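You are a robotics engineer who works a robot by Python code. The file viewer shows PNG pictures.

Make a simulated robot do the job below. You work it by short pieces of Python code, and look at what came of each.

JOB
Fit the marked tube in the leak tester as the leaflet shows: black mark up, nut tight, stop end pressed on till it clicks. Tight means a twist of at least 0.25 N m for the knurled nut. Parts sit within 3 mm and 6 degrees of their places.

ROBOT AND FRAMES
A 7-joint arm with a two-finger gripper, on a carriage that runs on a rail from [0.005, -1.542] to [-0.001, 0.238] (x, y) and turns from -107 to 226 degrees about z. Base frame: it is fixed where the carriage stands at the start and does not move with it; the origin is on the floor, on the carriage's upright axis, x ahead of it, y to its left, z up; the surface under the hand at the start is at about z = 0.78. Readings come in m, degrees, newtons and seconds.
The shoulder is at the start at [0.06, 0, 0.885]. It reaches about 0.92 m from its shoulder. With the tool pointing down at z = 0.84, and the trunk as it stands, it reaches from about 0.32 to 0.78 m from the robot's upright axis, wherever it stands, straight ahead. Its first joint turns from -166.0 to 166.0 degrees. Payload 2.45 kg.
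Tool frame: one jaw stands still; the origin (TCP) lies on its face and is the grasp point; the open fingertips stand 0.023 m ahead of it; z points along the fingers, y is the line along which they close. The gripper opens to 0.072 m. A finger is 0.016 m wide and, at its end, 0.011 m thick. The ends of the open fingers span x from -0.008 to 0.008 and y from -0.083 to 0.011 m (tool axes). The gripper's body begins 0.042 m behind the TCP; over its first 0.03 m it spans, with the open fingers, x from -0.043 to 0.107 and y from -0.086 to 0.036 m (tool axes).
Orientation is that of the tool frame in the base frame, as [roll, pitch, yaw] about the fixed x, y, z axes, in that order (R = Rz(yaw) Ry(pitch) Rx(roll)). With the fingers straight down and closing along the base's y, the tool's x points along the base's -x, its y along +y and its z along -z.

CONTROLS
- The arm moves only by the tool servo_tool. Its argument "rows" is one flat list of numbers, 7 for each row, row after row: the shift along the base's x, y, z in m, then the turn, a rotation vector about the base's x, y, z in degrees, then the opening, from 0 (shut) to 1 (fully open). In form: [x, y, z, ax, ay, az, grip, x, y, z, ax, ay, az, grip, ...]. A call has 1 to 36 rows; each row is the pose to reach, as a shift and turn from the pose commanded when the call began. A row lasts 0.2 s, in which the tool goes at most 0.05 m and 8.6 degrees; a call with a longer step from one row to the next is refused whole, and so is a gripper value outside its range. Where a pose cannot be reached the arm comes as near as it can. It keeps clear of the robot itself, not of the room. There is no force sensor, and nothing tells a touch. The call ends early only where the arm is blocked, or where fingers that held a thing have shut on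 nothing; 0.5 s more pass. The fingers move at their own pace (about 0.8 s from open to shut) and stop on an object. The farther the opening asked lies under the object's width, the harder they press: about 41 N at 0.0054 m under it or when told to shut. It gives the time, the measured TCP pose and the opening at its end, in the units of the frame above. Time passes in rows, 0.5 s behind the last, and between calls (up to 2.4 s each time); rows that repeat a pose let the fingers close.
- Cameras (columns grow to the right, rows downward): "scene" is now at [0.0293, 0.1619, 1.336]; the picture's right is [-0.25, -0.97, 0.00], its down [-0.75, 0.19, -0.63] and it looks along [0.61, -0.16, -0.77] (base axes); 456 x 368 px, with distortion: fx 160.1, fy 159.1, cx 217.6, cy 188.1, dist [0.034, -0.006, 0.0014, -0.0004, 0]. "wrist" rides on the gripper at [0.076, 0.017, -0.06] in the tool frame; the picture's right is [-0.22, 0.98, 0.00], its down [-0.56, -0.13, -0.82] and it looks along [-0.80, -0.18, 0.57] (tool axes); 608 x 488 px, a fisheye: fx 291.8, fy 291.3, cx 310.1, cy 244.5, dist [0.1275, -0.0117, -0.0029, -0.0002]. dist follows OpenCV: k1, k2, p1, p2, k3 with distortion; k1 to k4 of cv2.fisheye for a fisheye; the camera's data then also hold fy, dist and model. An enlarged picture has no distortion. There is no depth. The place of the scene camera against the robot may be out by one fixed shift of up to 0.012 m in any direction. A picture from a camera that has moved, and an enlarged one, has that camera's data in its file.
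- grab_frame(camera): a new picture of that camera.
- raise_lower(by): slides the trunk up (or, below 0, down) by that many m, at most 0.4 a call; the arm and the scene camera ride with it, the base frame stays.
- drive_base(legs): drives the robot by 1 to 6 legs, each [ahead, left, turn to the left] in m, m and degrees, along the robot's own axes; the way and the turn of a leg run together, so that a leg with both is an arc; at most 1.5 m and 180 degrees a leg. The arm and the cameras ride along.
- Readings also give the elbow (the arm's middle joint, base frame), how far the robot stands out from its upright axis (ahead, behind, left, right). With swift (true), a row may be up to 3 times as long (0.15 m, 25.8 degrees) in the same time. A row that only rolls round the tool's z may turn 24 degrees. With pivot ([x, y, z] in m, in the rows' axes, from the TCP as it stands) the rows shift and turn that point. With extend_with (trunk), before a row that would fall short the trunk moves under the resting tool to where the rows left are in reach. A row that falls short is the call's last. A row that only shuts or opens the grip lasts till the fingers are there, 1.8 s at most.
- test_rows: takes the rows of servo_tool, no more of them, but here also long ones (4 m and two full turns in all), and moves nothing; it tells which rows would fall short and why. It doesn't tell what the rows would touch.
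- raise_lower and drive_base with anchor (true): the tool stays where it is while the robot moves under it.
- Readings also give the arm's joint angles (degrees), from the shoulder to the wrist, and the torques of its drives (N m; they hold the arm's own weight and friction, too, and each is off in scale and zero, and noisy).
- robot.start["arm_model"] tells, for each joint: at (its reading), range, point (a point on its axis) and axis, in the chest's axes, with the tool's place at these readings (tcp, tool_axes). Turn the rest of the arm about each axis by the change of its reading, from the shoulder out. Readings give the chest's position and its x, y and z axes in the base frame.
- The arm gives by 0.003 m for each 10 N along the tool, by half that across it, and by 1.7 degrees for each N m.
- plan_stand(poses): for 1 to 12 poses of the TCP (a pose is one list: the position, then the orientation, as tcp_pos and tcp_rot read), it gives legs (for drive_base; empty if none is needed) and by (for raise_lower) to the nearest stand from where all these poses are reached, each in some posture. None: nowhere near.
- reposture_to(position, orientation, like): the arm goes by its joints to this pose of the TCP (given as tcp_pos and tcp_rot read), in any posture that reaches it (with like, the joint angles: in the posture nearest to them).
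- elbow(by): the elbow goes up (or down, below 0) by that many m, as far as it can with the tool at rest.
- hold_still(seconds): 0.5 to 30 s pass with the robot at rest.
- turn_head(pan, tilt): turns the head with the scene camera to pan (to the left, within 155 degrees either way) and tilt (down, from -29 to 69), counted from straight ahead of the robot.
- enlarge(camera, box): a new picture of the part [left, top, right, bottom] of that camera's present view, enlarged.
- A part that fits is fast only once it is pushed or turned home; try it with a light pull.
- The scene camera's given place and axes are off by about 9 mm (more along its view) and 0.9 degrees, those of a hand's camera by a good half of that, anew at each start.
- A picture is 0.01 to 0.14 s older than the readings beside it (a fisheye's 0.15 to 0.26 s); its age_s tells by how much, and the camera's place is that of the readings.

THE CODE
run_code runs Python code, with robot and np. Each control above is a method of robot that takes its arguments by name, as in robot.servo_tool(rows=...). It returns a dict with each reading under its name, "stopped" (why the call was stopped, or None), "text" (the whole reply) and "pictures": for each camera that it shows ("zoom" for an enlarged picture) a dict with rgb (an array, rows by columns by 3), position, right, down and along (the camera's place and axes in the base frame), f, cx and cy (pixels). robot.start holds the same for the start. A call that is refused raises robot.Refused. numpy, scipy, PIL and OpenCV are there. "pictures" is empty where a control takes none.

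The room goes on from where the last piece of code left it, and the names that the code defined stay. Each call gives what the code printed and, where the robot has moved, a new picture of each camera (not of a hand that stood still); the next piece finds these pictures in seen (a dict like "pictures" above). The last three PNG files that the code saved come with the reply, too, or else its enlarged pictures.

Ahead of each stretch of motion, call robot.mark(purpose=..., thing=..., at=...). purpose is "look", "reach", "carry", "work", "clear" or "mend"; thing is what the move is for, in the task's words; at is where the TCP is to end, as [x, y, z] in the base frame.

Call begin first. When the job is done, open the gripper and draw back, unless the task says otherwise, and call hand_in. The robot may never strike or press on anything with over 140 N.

Request:
begin()

```text
The code runs in /workdir/runs/start0.
time: 0.0
tcp_pos: [0.3458, 0.2077, 1.1665]
tcp_rot: [-180.0, -0.1, -180.0]
grip_width: 0.0717
joint angles: [-1.3, -0.9, 34.1, 87.6, -37.1, 114.1, -2.2]
joint torques: [0.87, -4.94, -0.09, -7.4, -0.06, -0.07, -0.07]
elbow: [0.0845, 0.0203, 1.2897]
trunk travel left (down, up): [-0.368, 0.222]
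robot x, y, heading: [0.001, -0.0022, -0.1]
stands out: [0.401, 0.228, 0.448, 1.753]
chest position: [-0.0004, -0.0006, 0.8857]
chest axes: [[1.0, 0.0, 0.0], [0.0, 1.0, 0.0], [0.0, 0.0, 1.0]]
head pan, tilt: [-14.3, 50.7]
at 0 s; pictures: scene, wrist
```

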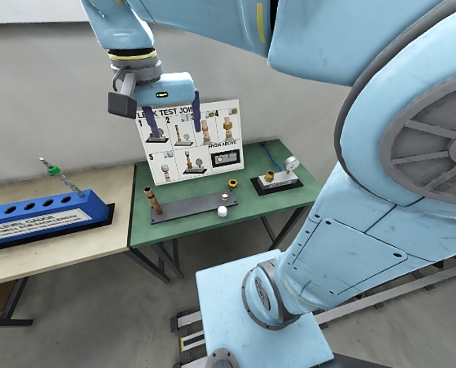

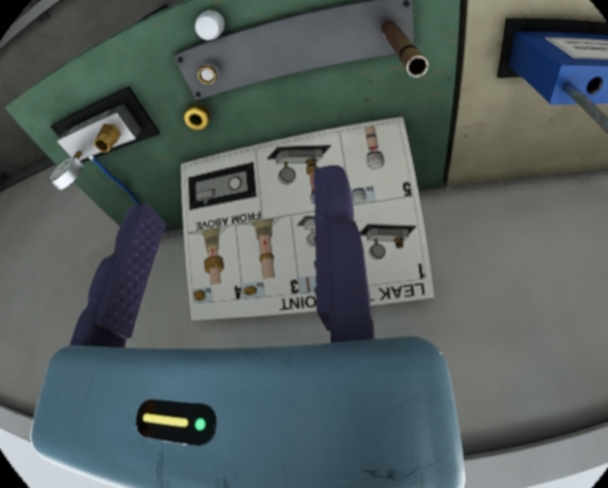

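```python
from PIL import Image
import json
print({k:v for k,v in robot.start.items() if k not in('pictures','text')})
for k,p in robot.start['pictures'].items():
    print(k,{a:b for a,b in p.items() if a!='rgb'})
r=robot.enlarge(camera='scene',box=[130,90,250,190])
print({a:b for a,b in r['pictures']['zoom'].items() if a!='rgb'}, r['pictures']['zoom']['rgb'].shape)
r=robot.enlarge(camera='scene',box=[135,160,245,240])
r=robot.enlarge(camera='scene',box=[230,140,320,210])
```

```text
{'stopped': None, 'time': 0.0, 'tcp_pos': [0.3458, 0.2077, 1.1665], 'tcp_rot': [-180.0, -0.1, -180.0], 'grip_width': 0.0717, 'joint angles': [-1.3, -0.9, 34.1, 87.6, -37.1, 114.1, -2.2], 'joint torques': [0.87, -4.94, -0.09, -7.4, -0.06, -0.07, -0.07], 'elbow': [0.0845, 0.0203, 1.2897], 'trunk travel left (down, up)': [-0.368, 0.222], 'robot x, y, heading': [0.001, -0.0022, -0.1], 'stands out': [0.401, 0.228, 0.448, 1.753], 'chest position': [-0.0004, -0.0006, 0.8857], 'chest axes': [[1.0, 0.0, 0.0], [0.0, 1.0, 0.0], [0.0, 0.0, 1.0]], 'head pan, tilt': [-14.3, 50.7], 'arm_model': {'at': [-1.31, -0.91, 34.07, 87.55, -37.1, 114.06, -2.23], 'range': [[-164.0, 164.0], [-84.0, 118.0], [-147.0, 147.0], [2.0, 147.0], [-164.0, 164.0], [-164.0, 164.0], [-172.0, 172.0]], 'point': [[0.06, 0.0, -0.1684], [0.06, 0.0, 0.0], [0.0581, 0.0, 0.1217], [0.0848, 0.022, 0.4063], [0.1673, 0.0811, 0.4503], [0.3466, 0.2085, 0.4626], [0.3466, 0.2086, 0.3926]], 'axis': [[0.0, 0.0, -1.0], [-0.0228, 0.9997, 0.0], [-0.0158, -0.0003, 0.9999], [-0.5788, 0.8154, -0.0089], [0.8139, 0.5784, 0.0558], [0.0337, 0.8655, -0.4998], [-0.0001, 0.0005, -1.0]], 'slides': [False, False, False, False, False, False, False], 'tcp': [0.3466, 0.2086, 0.281], 'tool_axes': [[-1.0, 0.0001, 0.0001], [0.0001, 1.0, 0.0005], [-0.0001, 0.0005, -1.0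]]}}
scene {'position': array([0.0293, 0.1619, 1.336 ]), 'right': array([-0.2466, -0.9691,  0.    ]), 'down': array([-0.7497,  0.1907, -0.6337]), 'along': array([ 0.6142, -0.1562, -0.7736]), 'f': 160.1, 'cx': 217.6, 'cy': 188.1, 'fy': 159.1, 'dist': array([ 0.034 , -0.006 ,  0.0014, -0.0004,  0.    ]), 'model': 'radial', 'age_s': 0.042}
wrist {'position': array([0.2708, 0.225 , 1.2249]), 'right': array([ 2.176e-01,  9.760e-01, -7.000e-04]), 'down': array([ 0.561 , -0.1244,  0.8184]), 'along': array([ 0.7987, -0.1784, -0.5747]), 'f': 291.8, 'cx': 310.1, 'cy': 244.5, 'fy': 291.3, 'dist': array([ 0.1275, -0.0117, -0.0029, -0.0002]), 'model': 'fisheye', 'age_s': 0.229}
{'position': array([0.0293, 0.1619, 1.336 ]), 'right': array([-0.2466, -0.9691,  0.    ]), 'down': array([-0.7497,  0.1907, -0.6337]), 'along': array([ 0.6142, -0.1562, -0.7736]), 'f': 598.8, 'cx': 329.7, 'cy': 365.4, 'age_s': 0.042} (373, 456, 3)
at 0 s; pictures: 002_zoom.png, 003_zoom.png, 004_zoom.png
```

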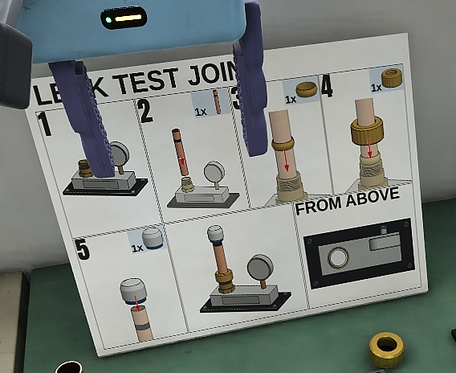

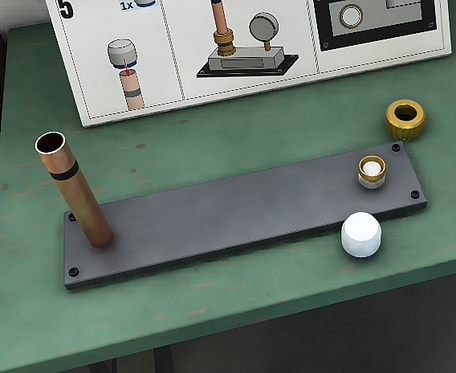

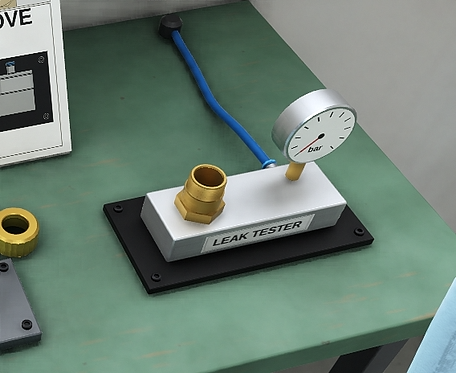

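```python
def zoom(cam,box,name=None,scale=2):
    r=robot.enlarge(camera=cam,box=box)
    p=r['pictures']['zoom']
    if name:
        im=Image.fromarray(p['rgb']); im=im.resize((im.width*scale,im.height*scale),Image.BICUBIC); im.save(name)
    return p
a=zoom('scene',[160,100,215,150],'a.png')
b=zoom('scene',[192,100,247,150],'b.png')
c=zoom('scene',[145,142,215,190],'c.png')
```

```text
at 0 s; pictures: a.png, b.png, c.png
```

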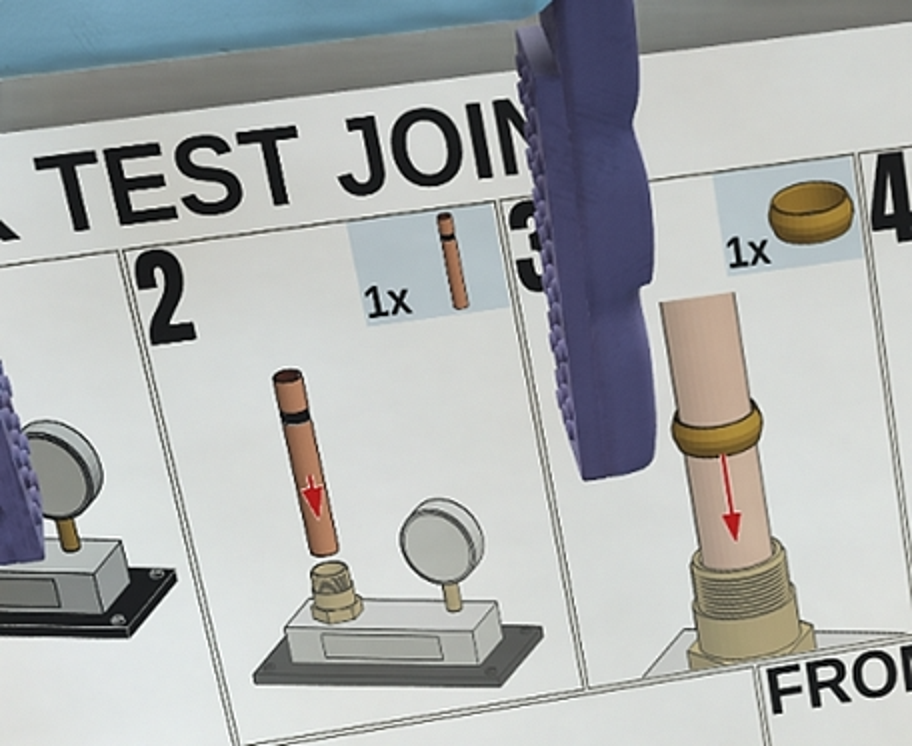

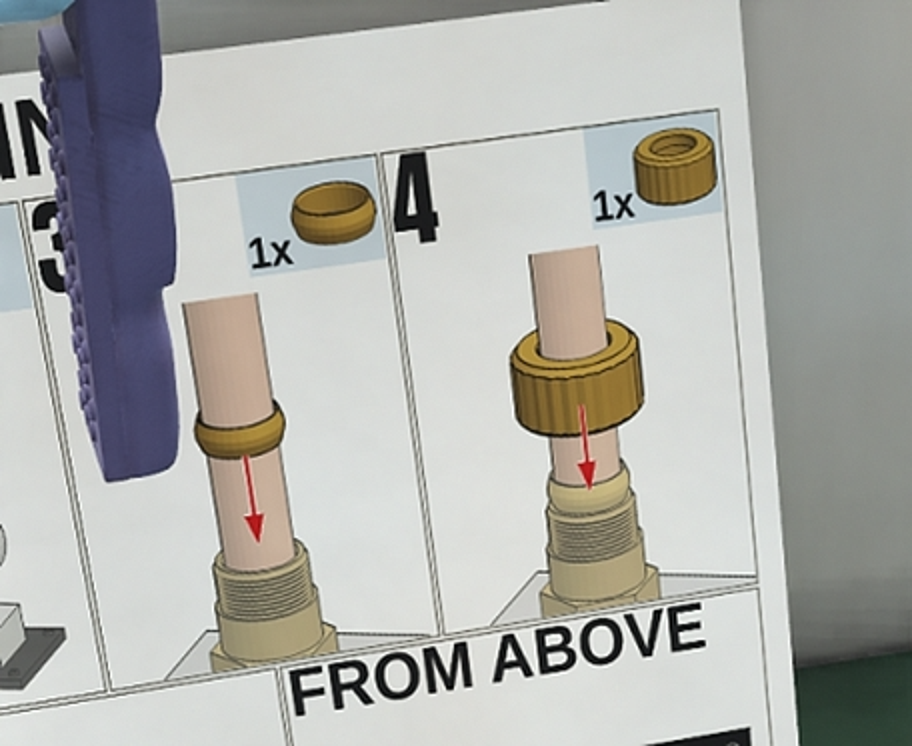

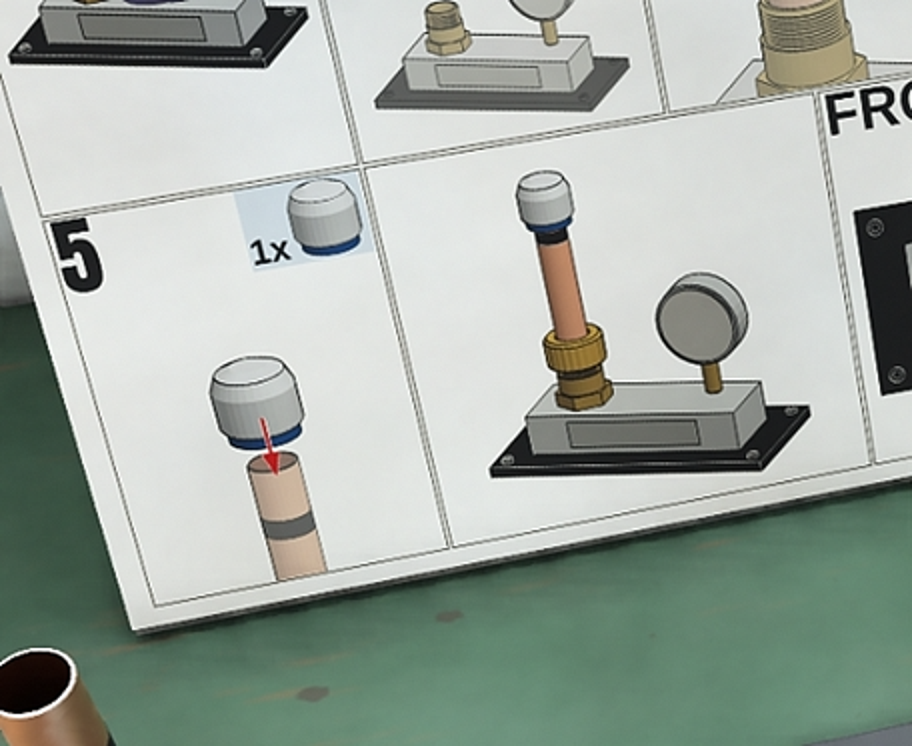

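```python
Z={}
Z['s_tube']=zoom('scene',[125,175,185,225],'a.png')
Z['s_parts']=zoom('scene',[198,172,258,222],'b.png')
Z['s_test']=zoom('scene',[246,150,306,200],'c.png')
for k,p in Z.items(): print(k,{a:b for a,b in p.items() if a!='rgb'},p['rgb'].shape)
```

```text
s_tube {'position': array([0.0293, 0.1619, 1.336 ]), 'right': array([-0.2466, -0.9691,  0.    ]), 'down': array([-0.7497,  0.1907, -0.6337]), 'along': array([ 0.6142, -0.1562, -0.7736]), 'f': 1189.9, 'cx': 688.9, 'cy': 97.7, 'age_s': 0.042} (373, 456, 3)
s_parts {'position': array([0.0293, 0.1619, 1.336 ]), 'right': array([-0.2466, -0.9691,  0.    ]), 'down': array([-0.7497,  0.1907, -0.6337]), 'along': array([ 0.6142, -0.1562, -0.7736]), 'f': 1188.0, 'cx': 151.1, 'cy': 119.8, 'age_s': 0.042} (373, 456, 3)
s_test {'position': array([0.0293, 0.1619, 1.336 ]), 'right': array([-0.2466, -0.9691,  0.    ]), 'down': array([-0.7497,  0.1907, -0.6337]), 'along': array([ 0.6142, -0.1562, -0.7736]), 'f': 1188.0, 'cx': -202.5, 'cy': 283.8, 'age_s': 0.042} (373, 456, 3)
at 0 s; pictures: a.png, b.png, c.png
```

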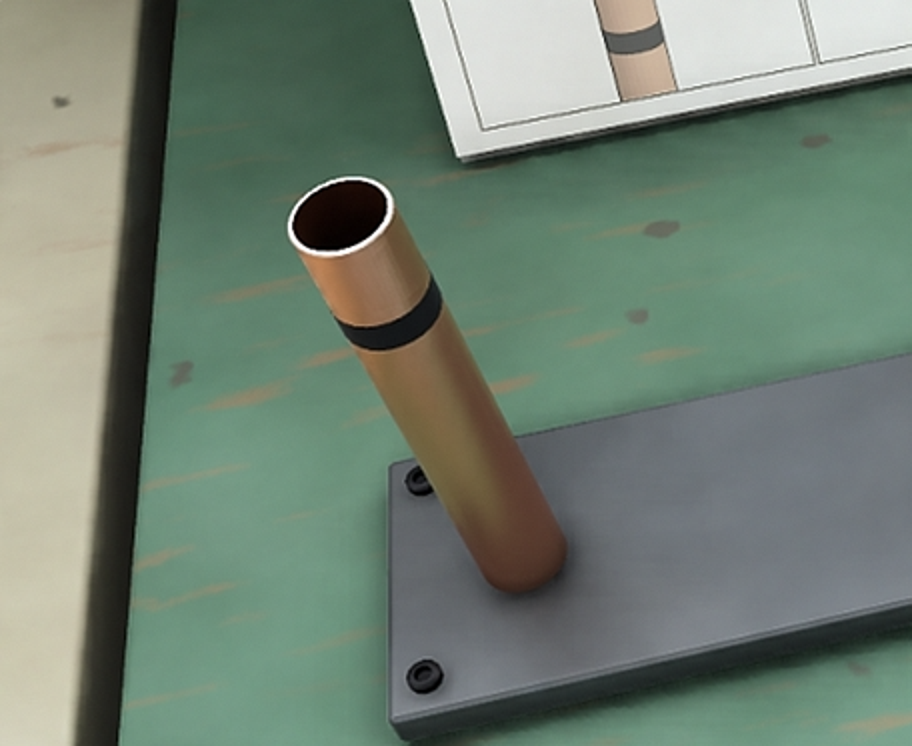

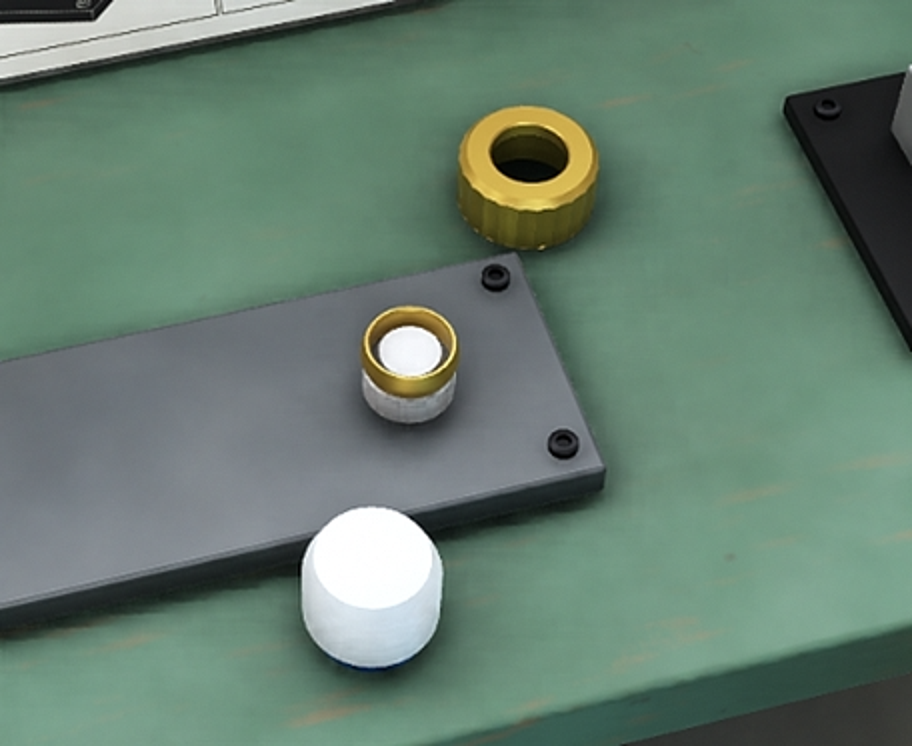

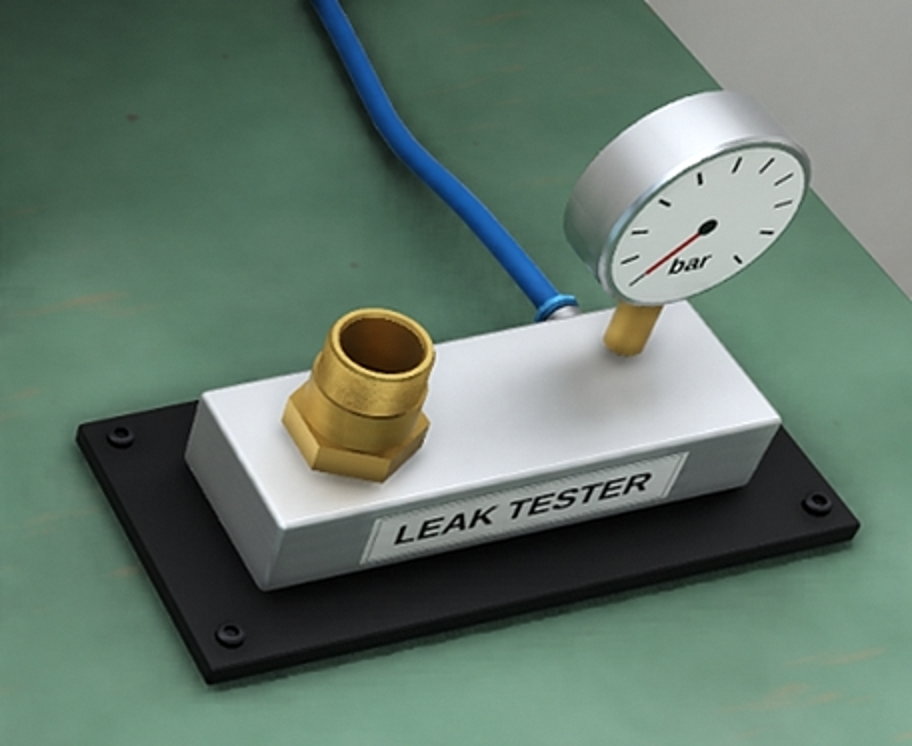

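```python
Z['w_tube']=zoom('wrist',[350,0,460,90],'a.png')
Z['w_parts']=zoom('wrist',[130,0,290,140],'b.png')
Z['w_test']=zoom('wrist',[40,80,170,200],'c.png')
for k,p in Z.items(): print(k,{a:b for a,b in p.items() if a!='rgb'},p['rgb'].shape)
```

```text
s_tube {'position': array([0.0293, 0.1619, 1.336 ]), 'right': array([-0.2466, -0.9691,  0.    ]), 'down': array([-0.7497,  0.1907, -0.6337]), 'along': array([ 0.6142, -0.1562, -0.7736]), 'f': 1189.9, 'cx': 688.9, 'cy': 97.7, 'age_s': 0.042} (373, 456, 3)
s_parts {'position': array([0.0293, 0.1619, 1.336 ]), 'right': array([-0.2466, -0.9691,  0.    ]), 'down': array([-0.7497,  0.1907, -0.6337]), 'along': array([ 0.6142, -0.1562, -0.7736]), 'f': 1188.0, 'cx': 151.1, 'cy': 119.8, 'age_s': 0.042} (373, 456, 3)
s_test {'position': array([0.0293, 0.1619, 1.336 ]), 'right': array([-0.2466, -0.9691,  0.    ]), 'down': array([-0.7497,  0.1907, -0.6337]), 'along': array([ 0.6142, -0.1562, -0.7736]), 'f': 1188.0, 'cx': -202.5, 'cy': 283.8, 'age_s': 0.042} (373, 456, 3)
w_tube {'position': array([0.2708, 0.225 , 1.2249]), 'right': array([ 2.176e-01,  9.760e-01, -7.000e-04]), 'down': array([ 0.561 , -0.1244,  0.8184]), 'along': array([ 0.7987, -0.1784, -0.5747]), 'f': 1189.6, 'cx': -174.0, 'cy': 1279.3, 'age_s': 0.229} (608, 608, 3)
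w_parts {'position': array([0.2708, 0.225 , 1.2249]), 'right': array([ 2.176e-01,  9.760e-01, -7.000e-04]), 'down': array([ 0.561 , -0.1244,  0.8184]), 'along': array([ 0.7987, -0.1784, -0.5747]), 'f': 812.0, 'cx': 665.5, 'cy': 906.2, 'age_s': 0.229} (608, 608, 3)
w_test {'position': array([0.2708, 0.225 , 1.2249]), 'right': array([ 2.176e-01,  9.760e-01, -7.000e-04]), 'down': array([ 0.561 , -0.1244,  0.8184]), 'along': array([ 0.7987, -0.1784, -0.5747]), 'f': 799.6, 'cx': 1013.3, 'cy': 677.5, 'age_s': 0.229} (608, 608, 3)
at 0 s; pictures: a.png, b.png, c.png
```

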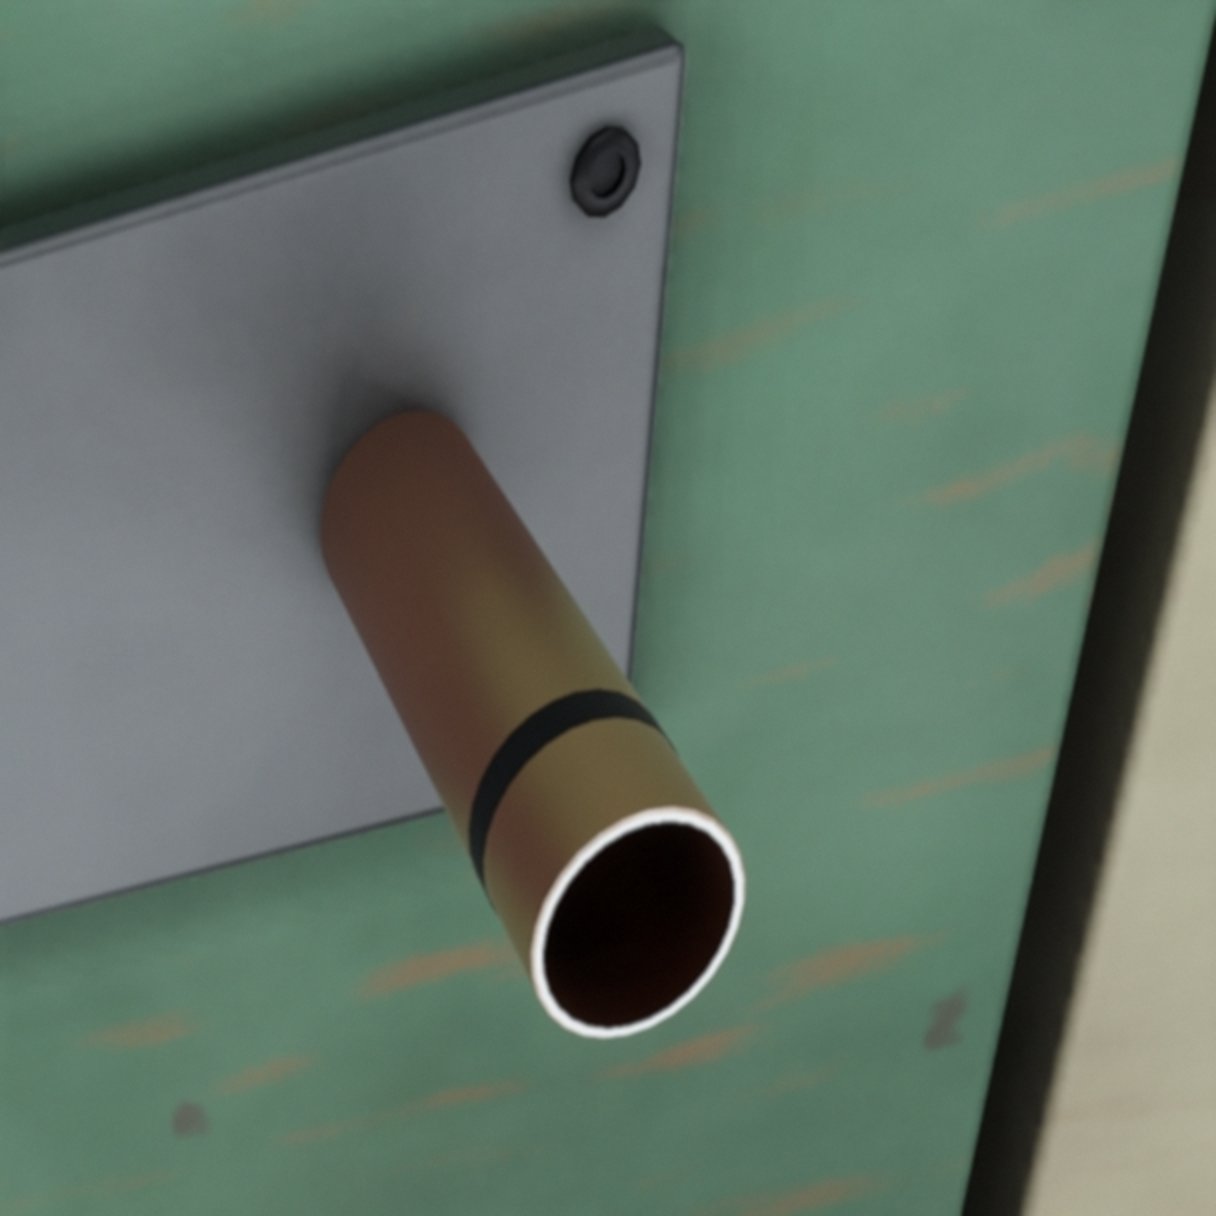

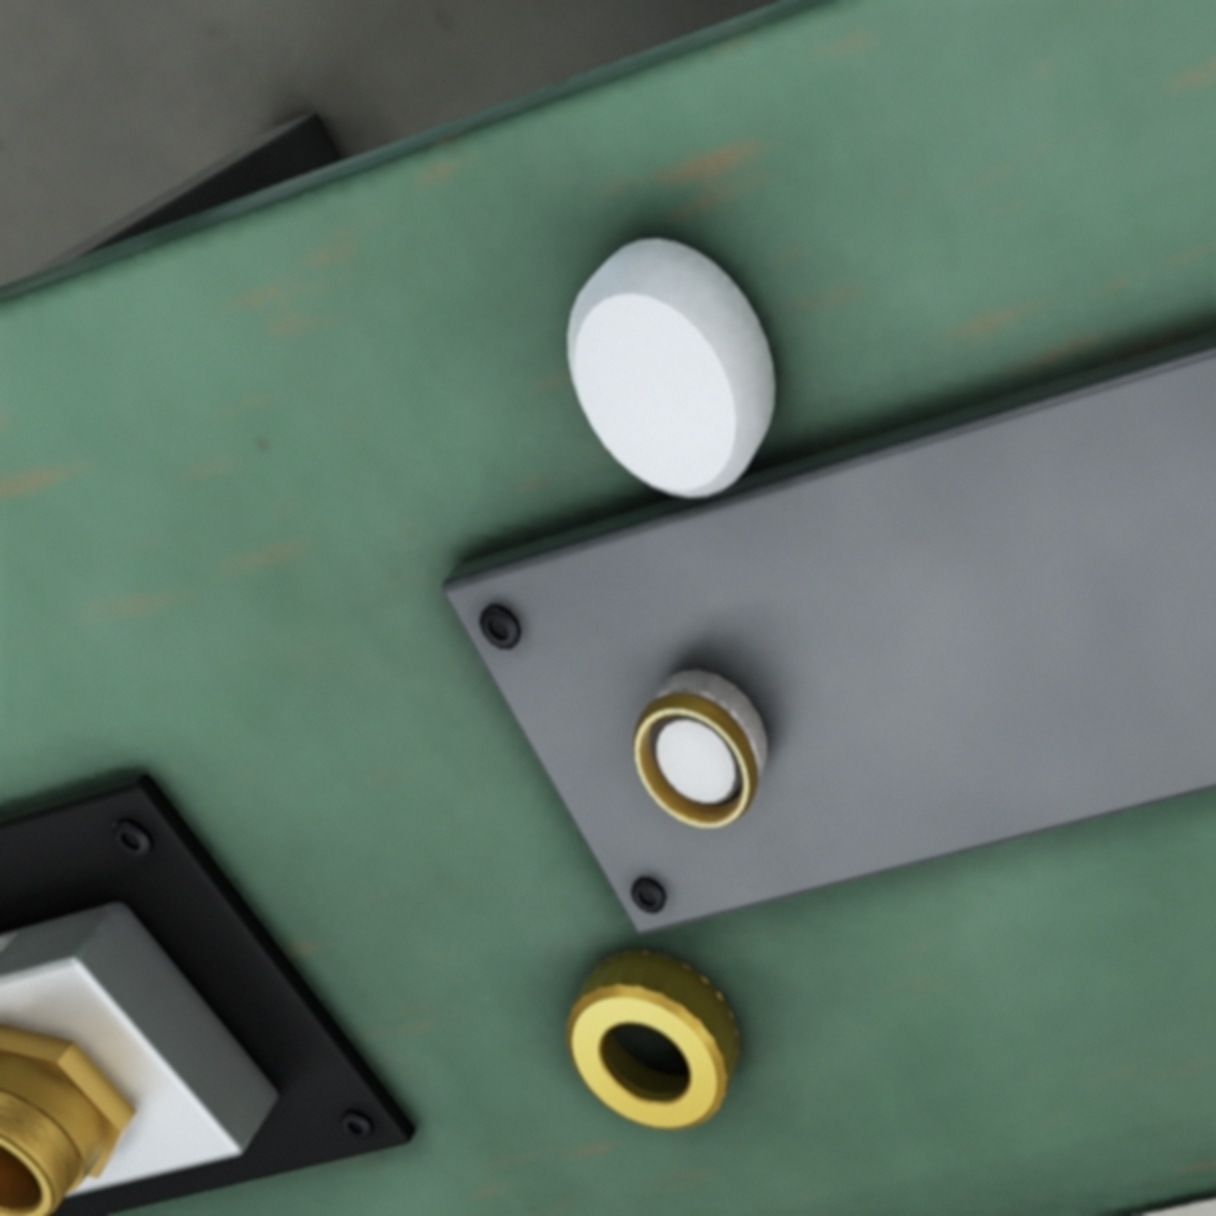

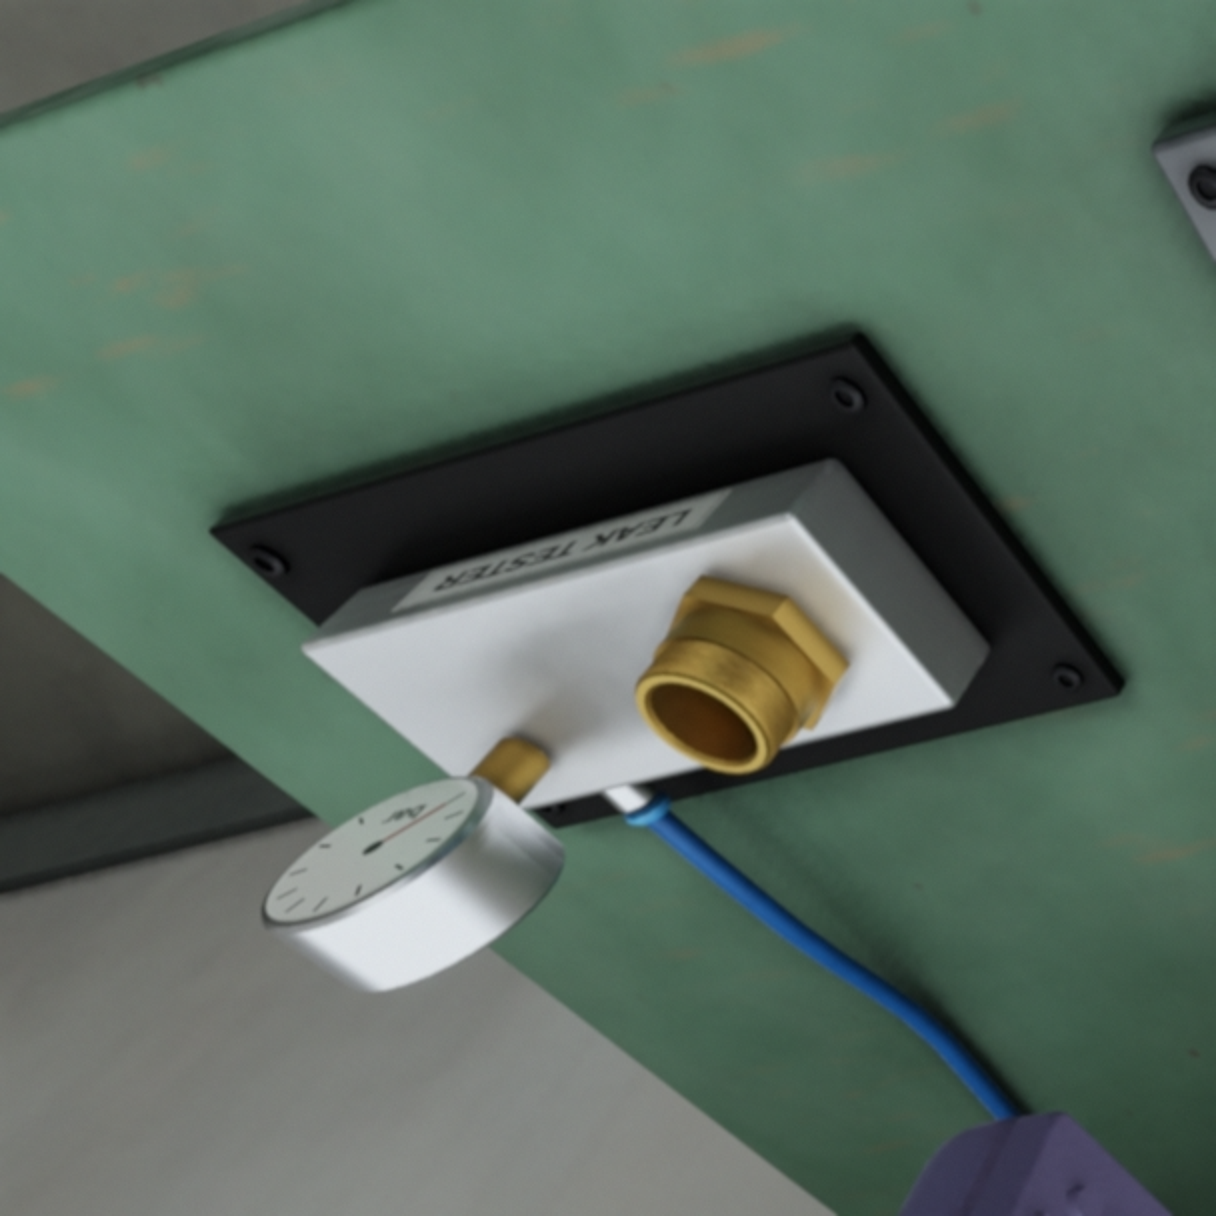

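```python
def ray(p,uv,s=2):
    u=(uv[0]+0.5)/s-0.5; v=(uv[1]+0.5)/s-0.5
    d=p['along']+p['right']*(u-p['cx'])/p['f']+p['down']*(v-p['cy'])/p.get('fy',p['f'])
    return np.array(p['position'],float),d/np.linalg.norm(d)
def tri(rays):
    A=np.zeros((3,3));b=np.zeros(3)
    for o,d in rays:
        M=np.eye(3)-np.outer(d,d);A+=M;b+=M@o
    x=np.linalg.solve(A,b)
    return x,[np.linalg.norm(np.cross(x-o,d)) for o,d in rays]
def onz(r,z):
    o,d=r; return o+d*(z-o[2])/d[2]
obs={'tubetop':(('s_tube',(341,216)),('w_tube',(638,922))),
'scrFL':(('s_tube',(424,675)),('w_tube',(605,172))),
'corFL':(('s_tube',(390,722)),('w_tube',(681,46))),
'scrFR':(('s_parts',(563,441)),('w_parts',(499,627))),
'scrBR':(('s_parts',(495,275)),('w_parts',(648,895))),
'corFR':(('s_parts',(604,468)),('w_parts',(445,585))),
'corBR':(('s_parts',(517,254)),('w_parts',(640,932))),
'olive':(('s_parts',(410,342)),('w_parts',(695,767))),
'nut':(('s_parts',(529,153)),('w_parts',(647,1060))),
'cap':(('s_parts',(371,558)),('w_parts',(655,394))),
'port':(('s_test',(381,344)),('w_test',(706,722))),
'tsBL':(('s_test',(120,435)),('w_test',(1067,678))),
'tsFL':(('s_test',(230,633)),('w_test',(845,396))),
'tsFR':(('s_test',(817,502)),('w_test',(266,562))),
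'blkFL':(('s_test',(281,527)),('w_test',(791,516))),
'blkBL':(('s_test',(203,394)),('w_test',(952,705))),
'blkFR':(('s_test',(781,420)),('w_test',(304,649))),
'gauge':(('s_test',(707,228)),('w_test',(373,848))),
}
np.set_printoptions(precision=4,suppress=True)
for k,o in obs.items():
    rs=[ray(Z[n],uv) for n,uv in o]
    x,e=tri(rs); print(k,x,np.round(e,4))
```

```text
tubetop [0.4002 0.3029 0.9322] [0.0021 0.0021]
scrFL [0.3726 0.3292 0.7856] [0.0019 0.0019]
corFL [0.3633 0.3386 0.782 ] [0.0017 0.0017]
scrFR [0.377  0.0003 0.7834] [0.0032 0.0032]
scrBR [0.4389 0.0008 0.783 ] [0.003 0.003]
corFR [ 0.3681 -0.0091  0.779 ] [0.0034 0.0034]
corBR [ 0.4495 -0.0098  0.7767] [0.0031 0.0031]
olive [0.408  0.0369 0.8015] [0.0033 0.0033]
nut [ 0.4775 -0.0217  0.7885] [0.0032 0.0032]
cap [0.3437 0.0656 0.8007] [0.0028 0.0028]
port [ 0.4413 -0.1753  0.8445] [0.0033 0.0033]
tsBL [ 0.4819 -0.1236  0.7776] [0.0027 0.0027]
tsFL [ 0.3988 -0.124   0.7787] [0.0029 0.0029]
tsFR [ 0.4001 -0.3196  0.7804] [0.003 0.003]
blkFL [ 0.4129 -0.1403  0.8062] [0.0029 0.0029]
blkBL [ 0.4691 -0.1407  0.8052] [0.0026 0.0026]
blkFR [ 0.4144 -0.3048  0.8064] [0.0029 0.0029]
gauge [ 0.4432 -0.2731  0.8662] [0.0027 0.0027]
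at 0 s; pictures: none, as the robot has not moved
```

```python
Z['s_hand']=zoom('scene',[85,20,215,140],'a.png')
Z['s_hand2']=zoom('scene',[100,60,170,125],'b.png')
Z['w_leaf']=zoom('wrist',[170,100,445,330],'c.png')
```

```text
at 0 s; pictures: a.png, b.png, c.png
```

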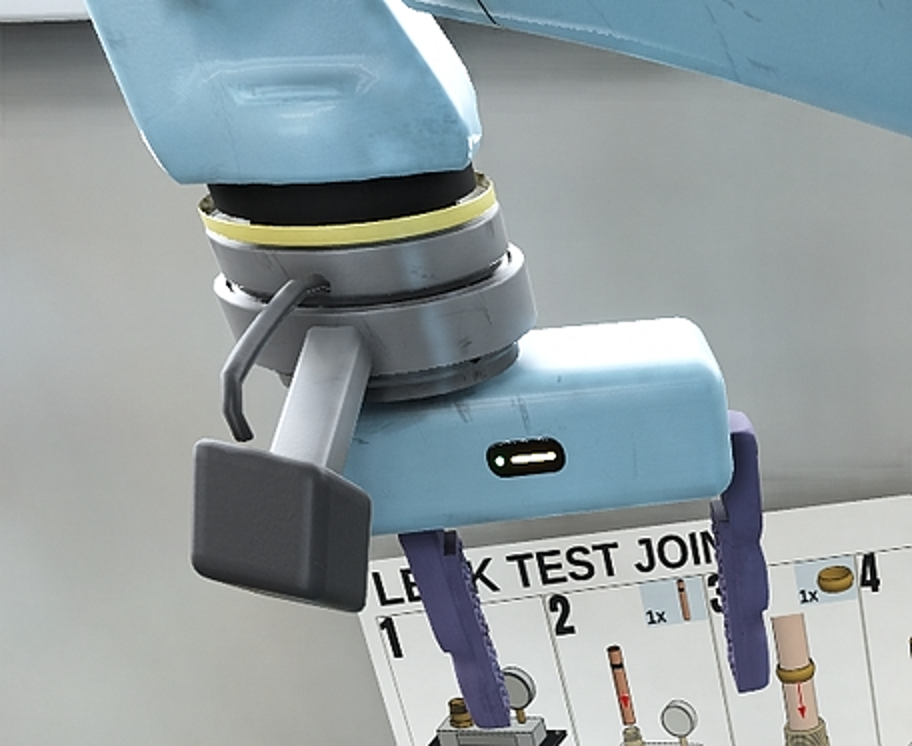

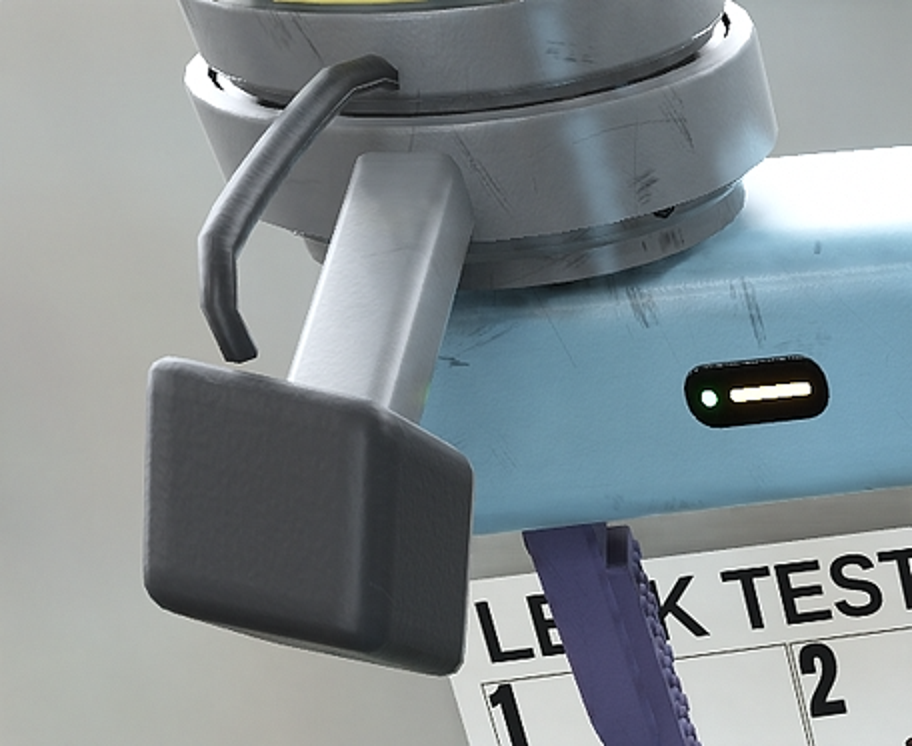

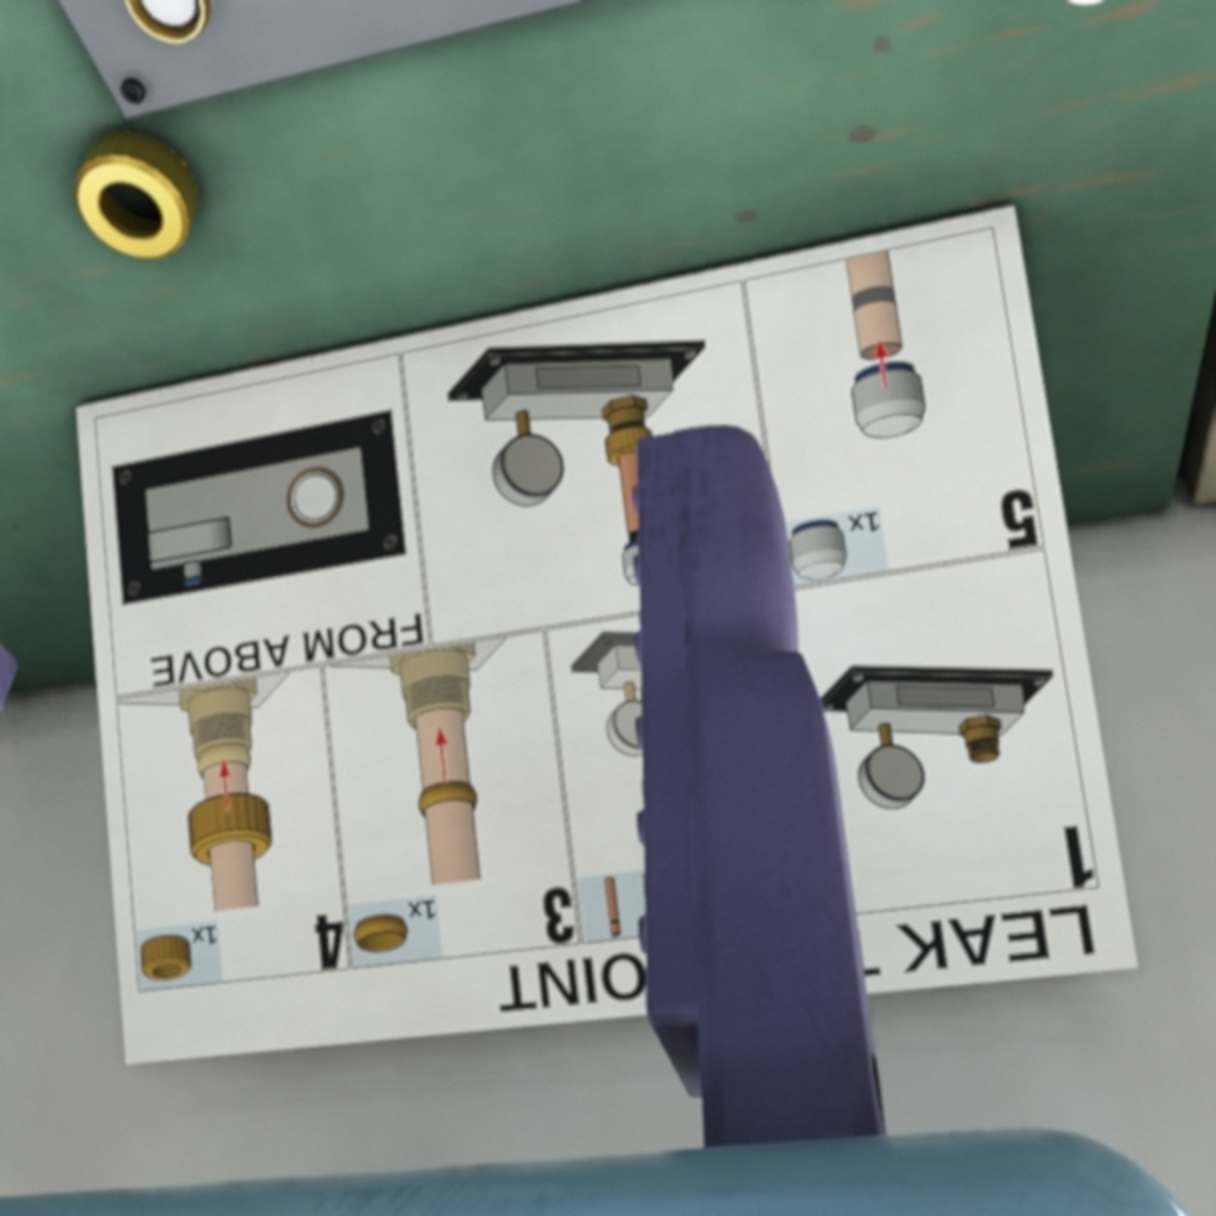

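```python
import cv2
from scipy.spatial.transform import Rotation as Rot
def rawray(p,uv):
    K=np.array([[p['f'],0,p['cx']],[0,p['fy'],p['cy']],[0,0,1]])
    pt=np.array([[uv]],float)
    if p.get('model')=='fisheye': n=cv2.fisheye.undistortPoints(pt,K,np.array(p['dist']))[0,0]
    else: n=cv2.undistortPoints(pt,K,np.array(p['dist']))[0,0]
    d=p['along']+p['right']*n[0]+p['down']*n[1]
    return np.array(p['position'],float),d/np.linalg.norm(d)
W0=robot.start['pictures']['wrist'];S0=robot.start['pictures']['scene']
def Rm(rpy): return Rot.from_euler('xyz',rpy,degrees=True).as_matrix()
P0=np.array(robot.start['tcp_pos']);R0=Rm(robot.start['tcp_rot'])
x,e=tri([rawray(W0,(200,424)),ray(Z['s_hand2'],(709,398))]);print('led tool',R0.T@(x-P0),e)
for n,a,b in [('leaf BL',(154.5,185.5),(1015,206)),('leaf BR',(244.5,168),(77,408)),('leaf TR',(239,98.5),(125,1063)),('leaf TL',(135,110),(1138,967))]:
    x,e=tri([rawray(S0,a),ray(Z['w_leaf'],b)]);print(n,x,e)
# body front edge, assuming z=-0.042
for uv in [(100,346),(250,349),(400,337)]:
    o,d=rawray(W0,uv);o=R0.T@(o-P0);d=R0.T@d;print(o+d*(-0.042-o[2])/d[2])
for uv in [(640,438),(740,427),(650,1018),(695,1020),(700,1095),(800,652)]:
    o,d=ray(Z['w_leaf'],uv);o=R0.T@(o-P0);d=R0.T@d;print(uv,o+d*(0.008-o[0])/d[0])
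print(R0.T@(W0['position']-P0),R0.T@W0['right'],R0.T@W0['down'],R0.T@W0['along'])
# camera box corners in scene, at assumed x
for uv in [(150,360),(145,600),(370,650),(460,675),(472,470),(385,405)]:
    o,d=ray(Z['s_hand2'],uv);o=R0.T@(o-P0);d=R0.T@d;print(uv,o+d*(0.1-o[0])/d[0],o+d*(0.075-o[0])/d[0])
```

```text
led tool [ 0.0114 -0.0216 -0.059 ] [np.float64(0.0011107169034949155), np.float64(0.0011107169034951668)]
leaf BL [0.5533 0.3222 0.783 ] [np.float64(0.0005085203835149877), np.float64(0.0005085203835151639)]
leaf BR [ 0.5748 -0.1173  0.7654] [np.float64(0.0032341630421848485), np.float64(0.0032341630421847904)]
leaf TR [ 0.7349 -0.1145  1.0376] [np.float64(0.0022382641204215167), np.float64(0.002238264120421533)]
leaf TL [-0.1637  0.1215  1.4122] [np.float64(0.005377881864106908), np.float64(0.005377881864106745)]
[ 0.0181 -0.0534 -0.042 ]
[ 0.0168 -0.009  -0.042 ]
[ 0.0183  0.0224 -0.042 ]
(640, 438) [0.008  0.0041 0.0229]
(740, 427) [0.008  0.0129 0.022 ]
(650, 1018) [ 0.008   0.0042 -0.0309]
(695, 1020) [ 0.008   0.007  -0.0313]
(700, 1095) [ 0.008   0.0071 -0.0359]
(800, 652) [ 0.008   0.0158 -0.0037]
[ 0.0751  0.0173 -0.0583] [-0.2176  0.976   0.0003] [-0.5596 -0.1244 -0.8194] [-0.7997 -0.1784  0.5733]
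(150, 360) [ 0.1     0.0212 -0.0996] [ 0.075   0.0289 -0.0916]
(145, 600) [ 0.1     0.0321 -0.078 ] [ 0.075   0.0411 -0.0675]
(370, 650) [ 0.1     0.0132 -0.0704] [ 0.075  0.02  -0.059]
(460, 675) [ 0.1     0.0054 -0.0666] [ 0.075   0.0113 -0.0548]
(472, 470) [ 0.1    -0.0034 -0.0872] [ 0.075   0.0014 -0.0777]
(385, 405) [ 0.1     0.0023 -0.0939] [ 0.075   0.0079 -0.0852]
at 0 s; pictures: none, as the robot has not moved
```

```python
from scipy.spatial.transform import Slerp
from scipy.interpolate import CubicSpline, PchipInterpolator
RD=np.diag([-1.,1,-1])
C={'P':np.array([0.346,0.2079,1.1666]),'R':RD.copy(),'g':1.0}
LOG=[]
def mkrows(poses):
    rows=[]
    for P,R,g in poses:
        rv=Rot.from_matrix(R@C['R'].T).as_rotvec(degrees=True)
        rows+=list(P-C['P'])+list(rv)+[float(np.clip(g,0,1))]
    return [float(x) for x in rows]
def send(poses,quiet=False,**kw):
    r=robot.servo_tool(rows=mkrows(poses),**kw)
    P,R,g=poses[-1]
    C.update(P=np.array(P,float),R=R.copy(),g=g)
    LOG.append((dict(C),{k:v for k,v in r.items() if k!='pictures'}))
    C['last']=r
    if not quiet:
        e=Rot.from_matrix(Rm(r['tcp_rot'])@R.T).as_rotvec(degrees=True)
        print('t',r['time'],'stopped',r['stopped'],'cmd',C['P'],'err mm',np.round(1000*(np.array(r['tcp_pos'])-C['P']),1),'rot err',np.round(e,2),'grip',r['grip_width'])
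        print('  q',r['joint angles'],'tau',r['joint torques'],'chest',r['chest position'])
    if r['stopped']: print(r['text'])
    return r
def ease(t): return t*t*(3-2*t)
def line(P,R=None,g=None,n=6,start=None):
    P0,R0,g0=start or (C['P'],C['R'],C['g'])
    R=R0 if R is None else R; g=g0 if g is None else g
    rv=Rot.from_matrix(R@R0.T).as_rotvec()
    return [(P0+(np.array(P)-P0)*s,Rot.from_rotvec(rv*s).as_matrix()@R0,g0+(g-g0)*s) for s in ease(np.arange(1,n+1)/n)]
def bez(ctrl,R=None,g=None,n=10,start=None,rw=(0,1),gw=(0,1)):
    from math import comb
    P0,R0,g0=start or (C['P'],C['R'],C['g'])
    R=R0 if R is None else R; g=g0 if g is None else g
    c=np.array([P0]+[np.array(x,float) for x in ctrl]);m=len(c)-1
    t=np.linspace(0,1,400)
    pts=sum(comb(m,i)*(t**i*(1-t)**(m-i))[:,None]*c[i] for i in range(m+1))
    L=np.r_[0,np.cumsum(np.linalg.norm(np.diff(pts,axis=0),axis=1))];L/=L[-1]
    rv=Rot.from_matrix(R@R0.T).as_rotvec();out=[]
    for s in ease(np.arange(1,n+1)/n):
        P=np.array([np.interp(s,L,pts[:,k]) for k in range(3)])
        sr=np.clip((s-rw[0])/(rw[1]-rw[0]),0,1);sg=np.clip((s-gw[0])/(gw[1]-gw[0]),0,1)
        out.append((P,Rot.from_rotvec(rv*sr).as_matrix()@R0,g0+(g-g0)*sg))
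    return out
G=lambda w:w/0.072
tgt=[0.400,0.321,0.975]
poses=bez([[0.39,0.30,1.12],[0.400,0.321,1.05],tgt],g=G(0.045),n=10)
print(robot.test_rows(rows=mkrows(poses))['text'])
robot.mark(purpose='reach',thing='marked tube',at=tgt)
r=send(poses);print(r['text'])
```

```text
every row is in reach
t 2.5 stopped None cmd [0.4   0.321 0.975] err mm [ 0.   0.  -1.2] rot err [-0.2 -0.   0. ] grip 0.0444
  q [-15.5, 20.8, 37.1, 97.9, -35.9, 78.0, 34.5] tau [0.99, -10.78, 2.85, -7.36, -0.04, 0.11, -0.11] chest [-0.0004, -0.0006, 0.8857]
time: 2.5
tcp_pos: [0.4, 0.321, 0.9738]
tcp_rot: [-179.8, 0.0, -180.0]
grip_width: 0.0444
joint angles: [-15.5, 20.8, 37.1, 97.9, -35.9, 78.0, 34.5]
joint torques: [0.99, -10.78, 2.85, -7.36, -0.04, 0.11, -0.11]
elbow: [0.2216, 0.0684, 1.255]
joints allow a turn about the tool's z of: [150.0, -230.0]
trunk travel left (down, up): [-0.368, 0.222]
robot x, y, heading: [0.001, -0.0022, -0.1]
stands out: [0.462, 0.228, 0.448, 1.753]
chest position: [-0.0004, -0.0006, 0.8857]
chest axes: [[1.0, 0.0, 0.0], [0.0, 1.0, 0.0], [0.0, 0.0, 1.0]]
head pan, tilt: [-14.3, 50.7]
at 3 s; pictures: scene, wrist
```

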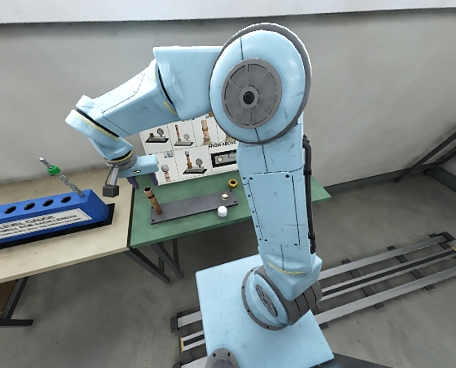

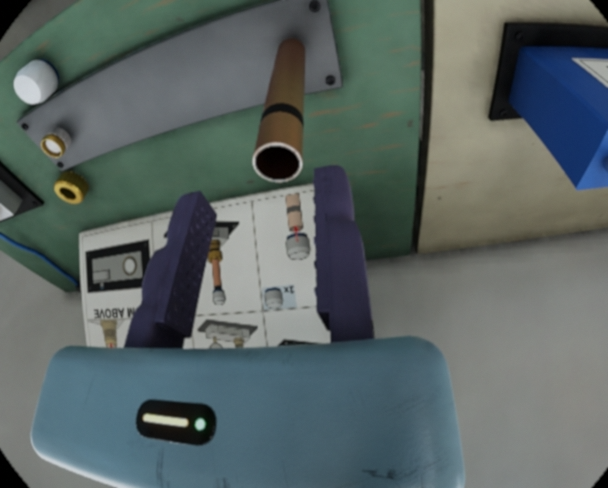

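```python
for k in Z: Z[k]['st']=0
ST={0:dict(P=np.array([0.346,0.2079,1.1666]),R=RD.copy(),Pm=P0,Rm=R0)}
def station():
    i=len(ST);r=C['last'];ST[i]=dict(P=C['P'].copy(),R=C['R'].copy(),Pm=np.array(r['tcp_pos']),Rm=Rm(r['tcp_rot']),w=r['grip_width'],q=r['joint angles']);C['st']=i;return i
def zz(key,cam,box,name=None,scale=2):
    p=zoom(cam,box,name,scale);p['st']=C['st'];Z[key]=p;return p
station()
p=zz('w1_tube','wrist',[230,0,370,130],'a.png')
zz('w1_top','wrist',[170,110,370,300],'b.png')
zz('w1_parts','wrist',[5,55,125,215],'c.png')
for i,p in ((0,Z['w_tube']),(1,p)):
    s=ST[i]
    print(p['position'],s['R'].T@(p['position']-s['P']),s['Rm'].T@(p['position']-s['Pm']),s['R'].T@p['along'],s['R'].T@p['right'])
```

```text
[0.2708 0.225  1.2249] [ 0.0752  0.0171 -0.0583] [ 0.0751  0.0173 -0.0583] [-0.7987 -0.1784  0.5747] [-0.2176  0.976   0.0007]
[0.3231 0.338  1.0331] [ 0.0769  0.017  -0.0581] [ 0.0769  0.0168 -0.0594] [-0.8003 -0.1805  0.5718] [-0.2177  0.976   0.0035]
at 3 s; pictures: a.png, b.png, c.png
```

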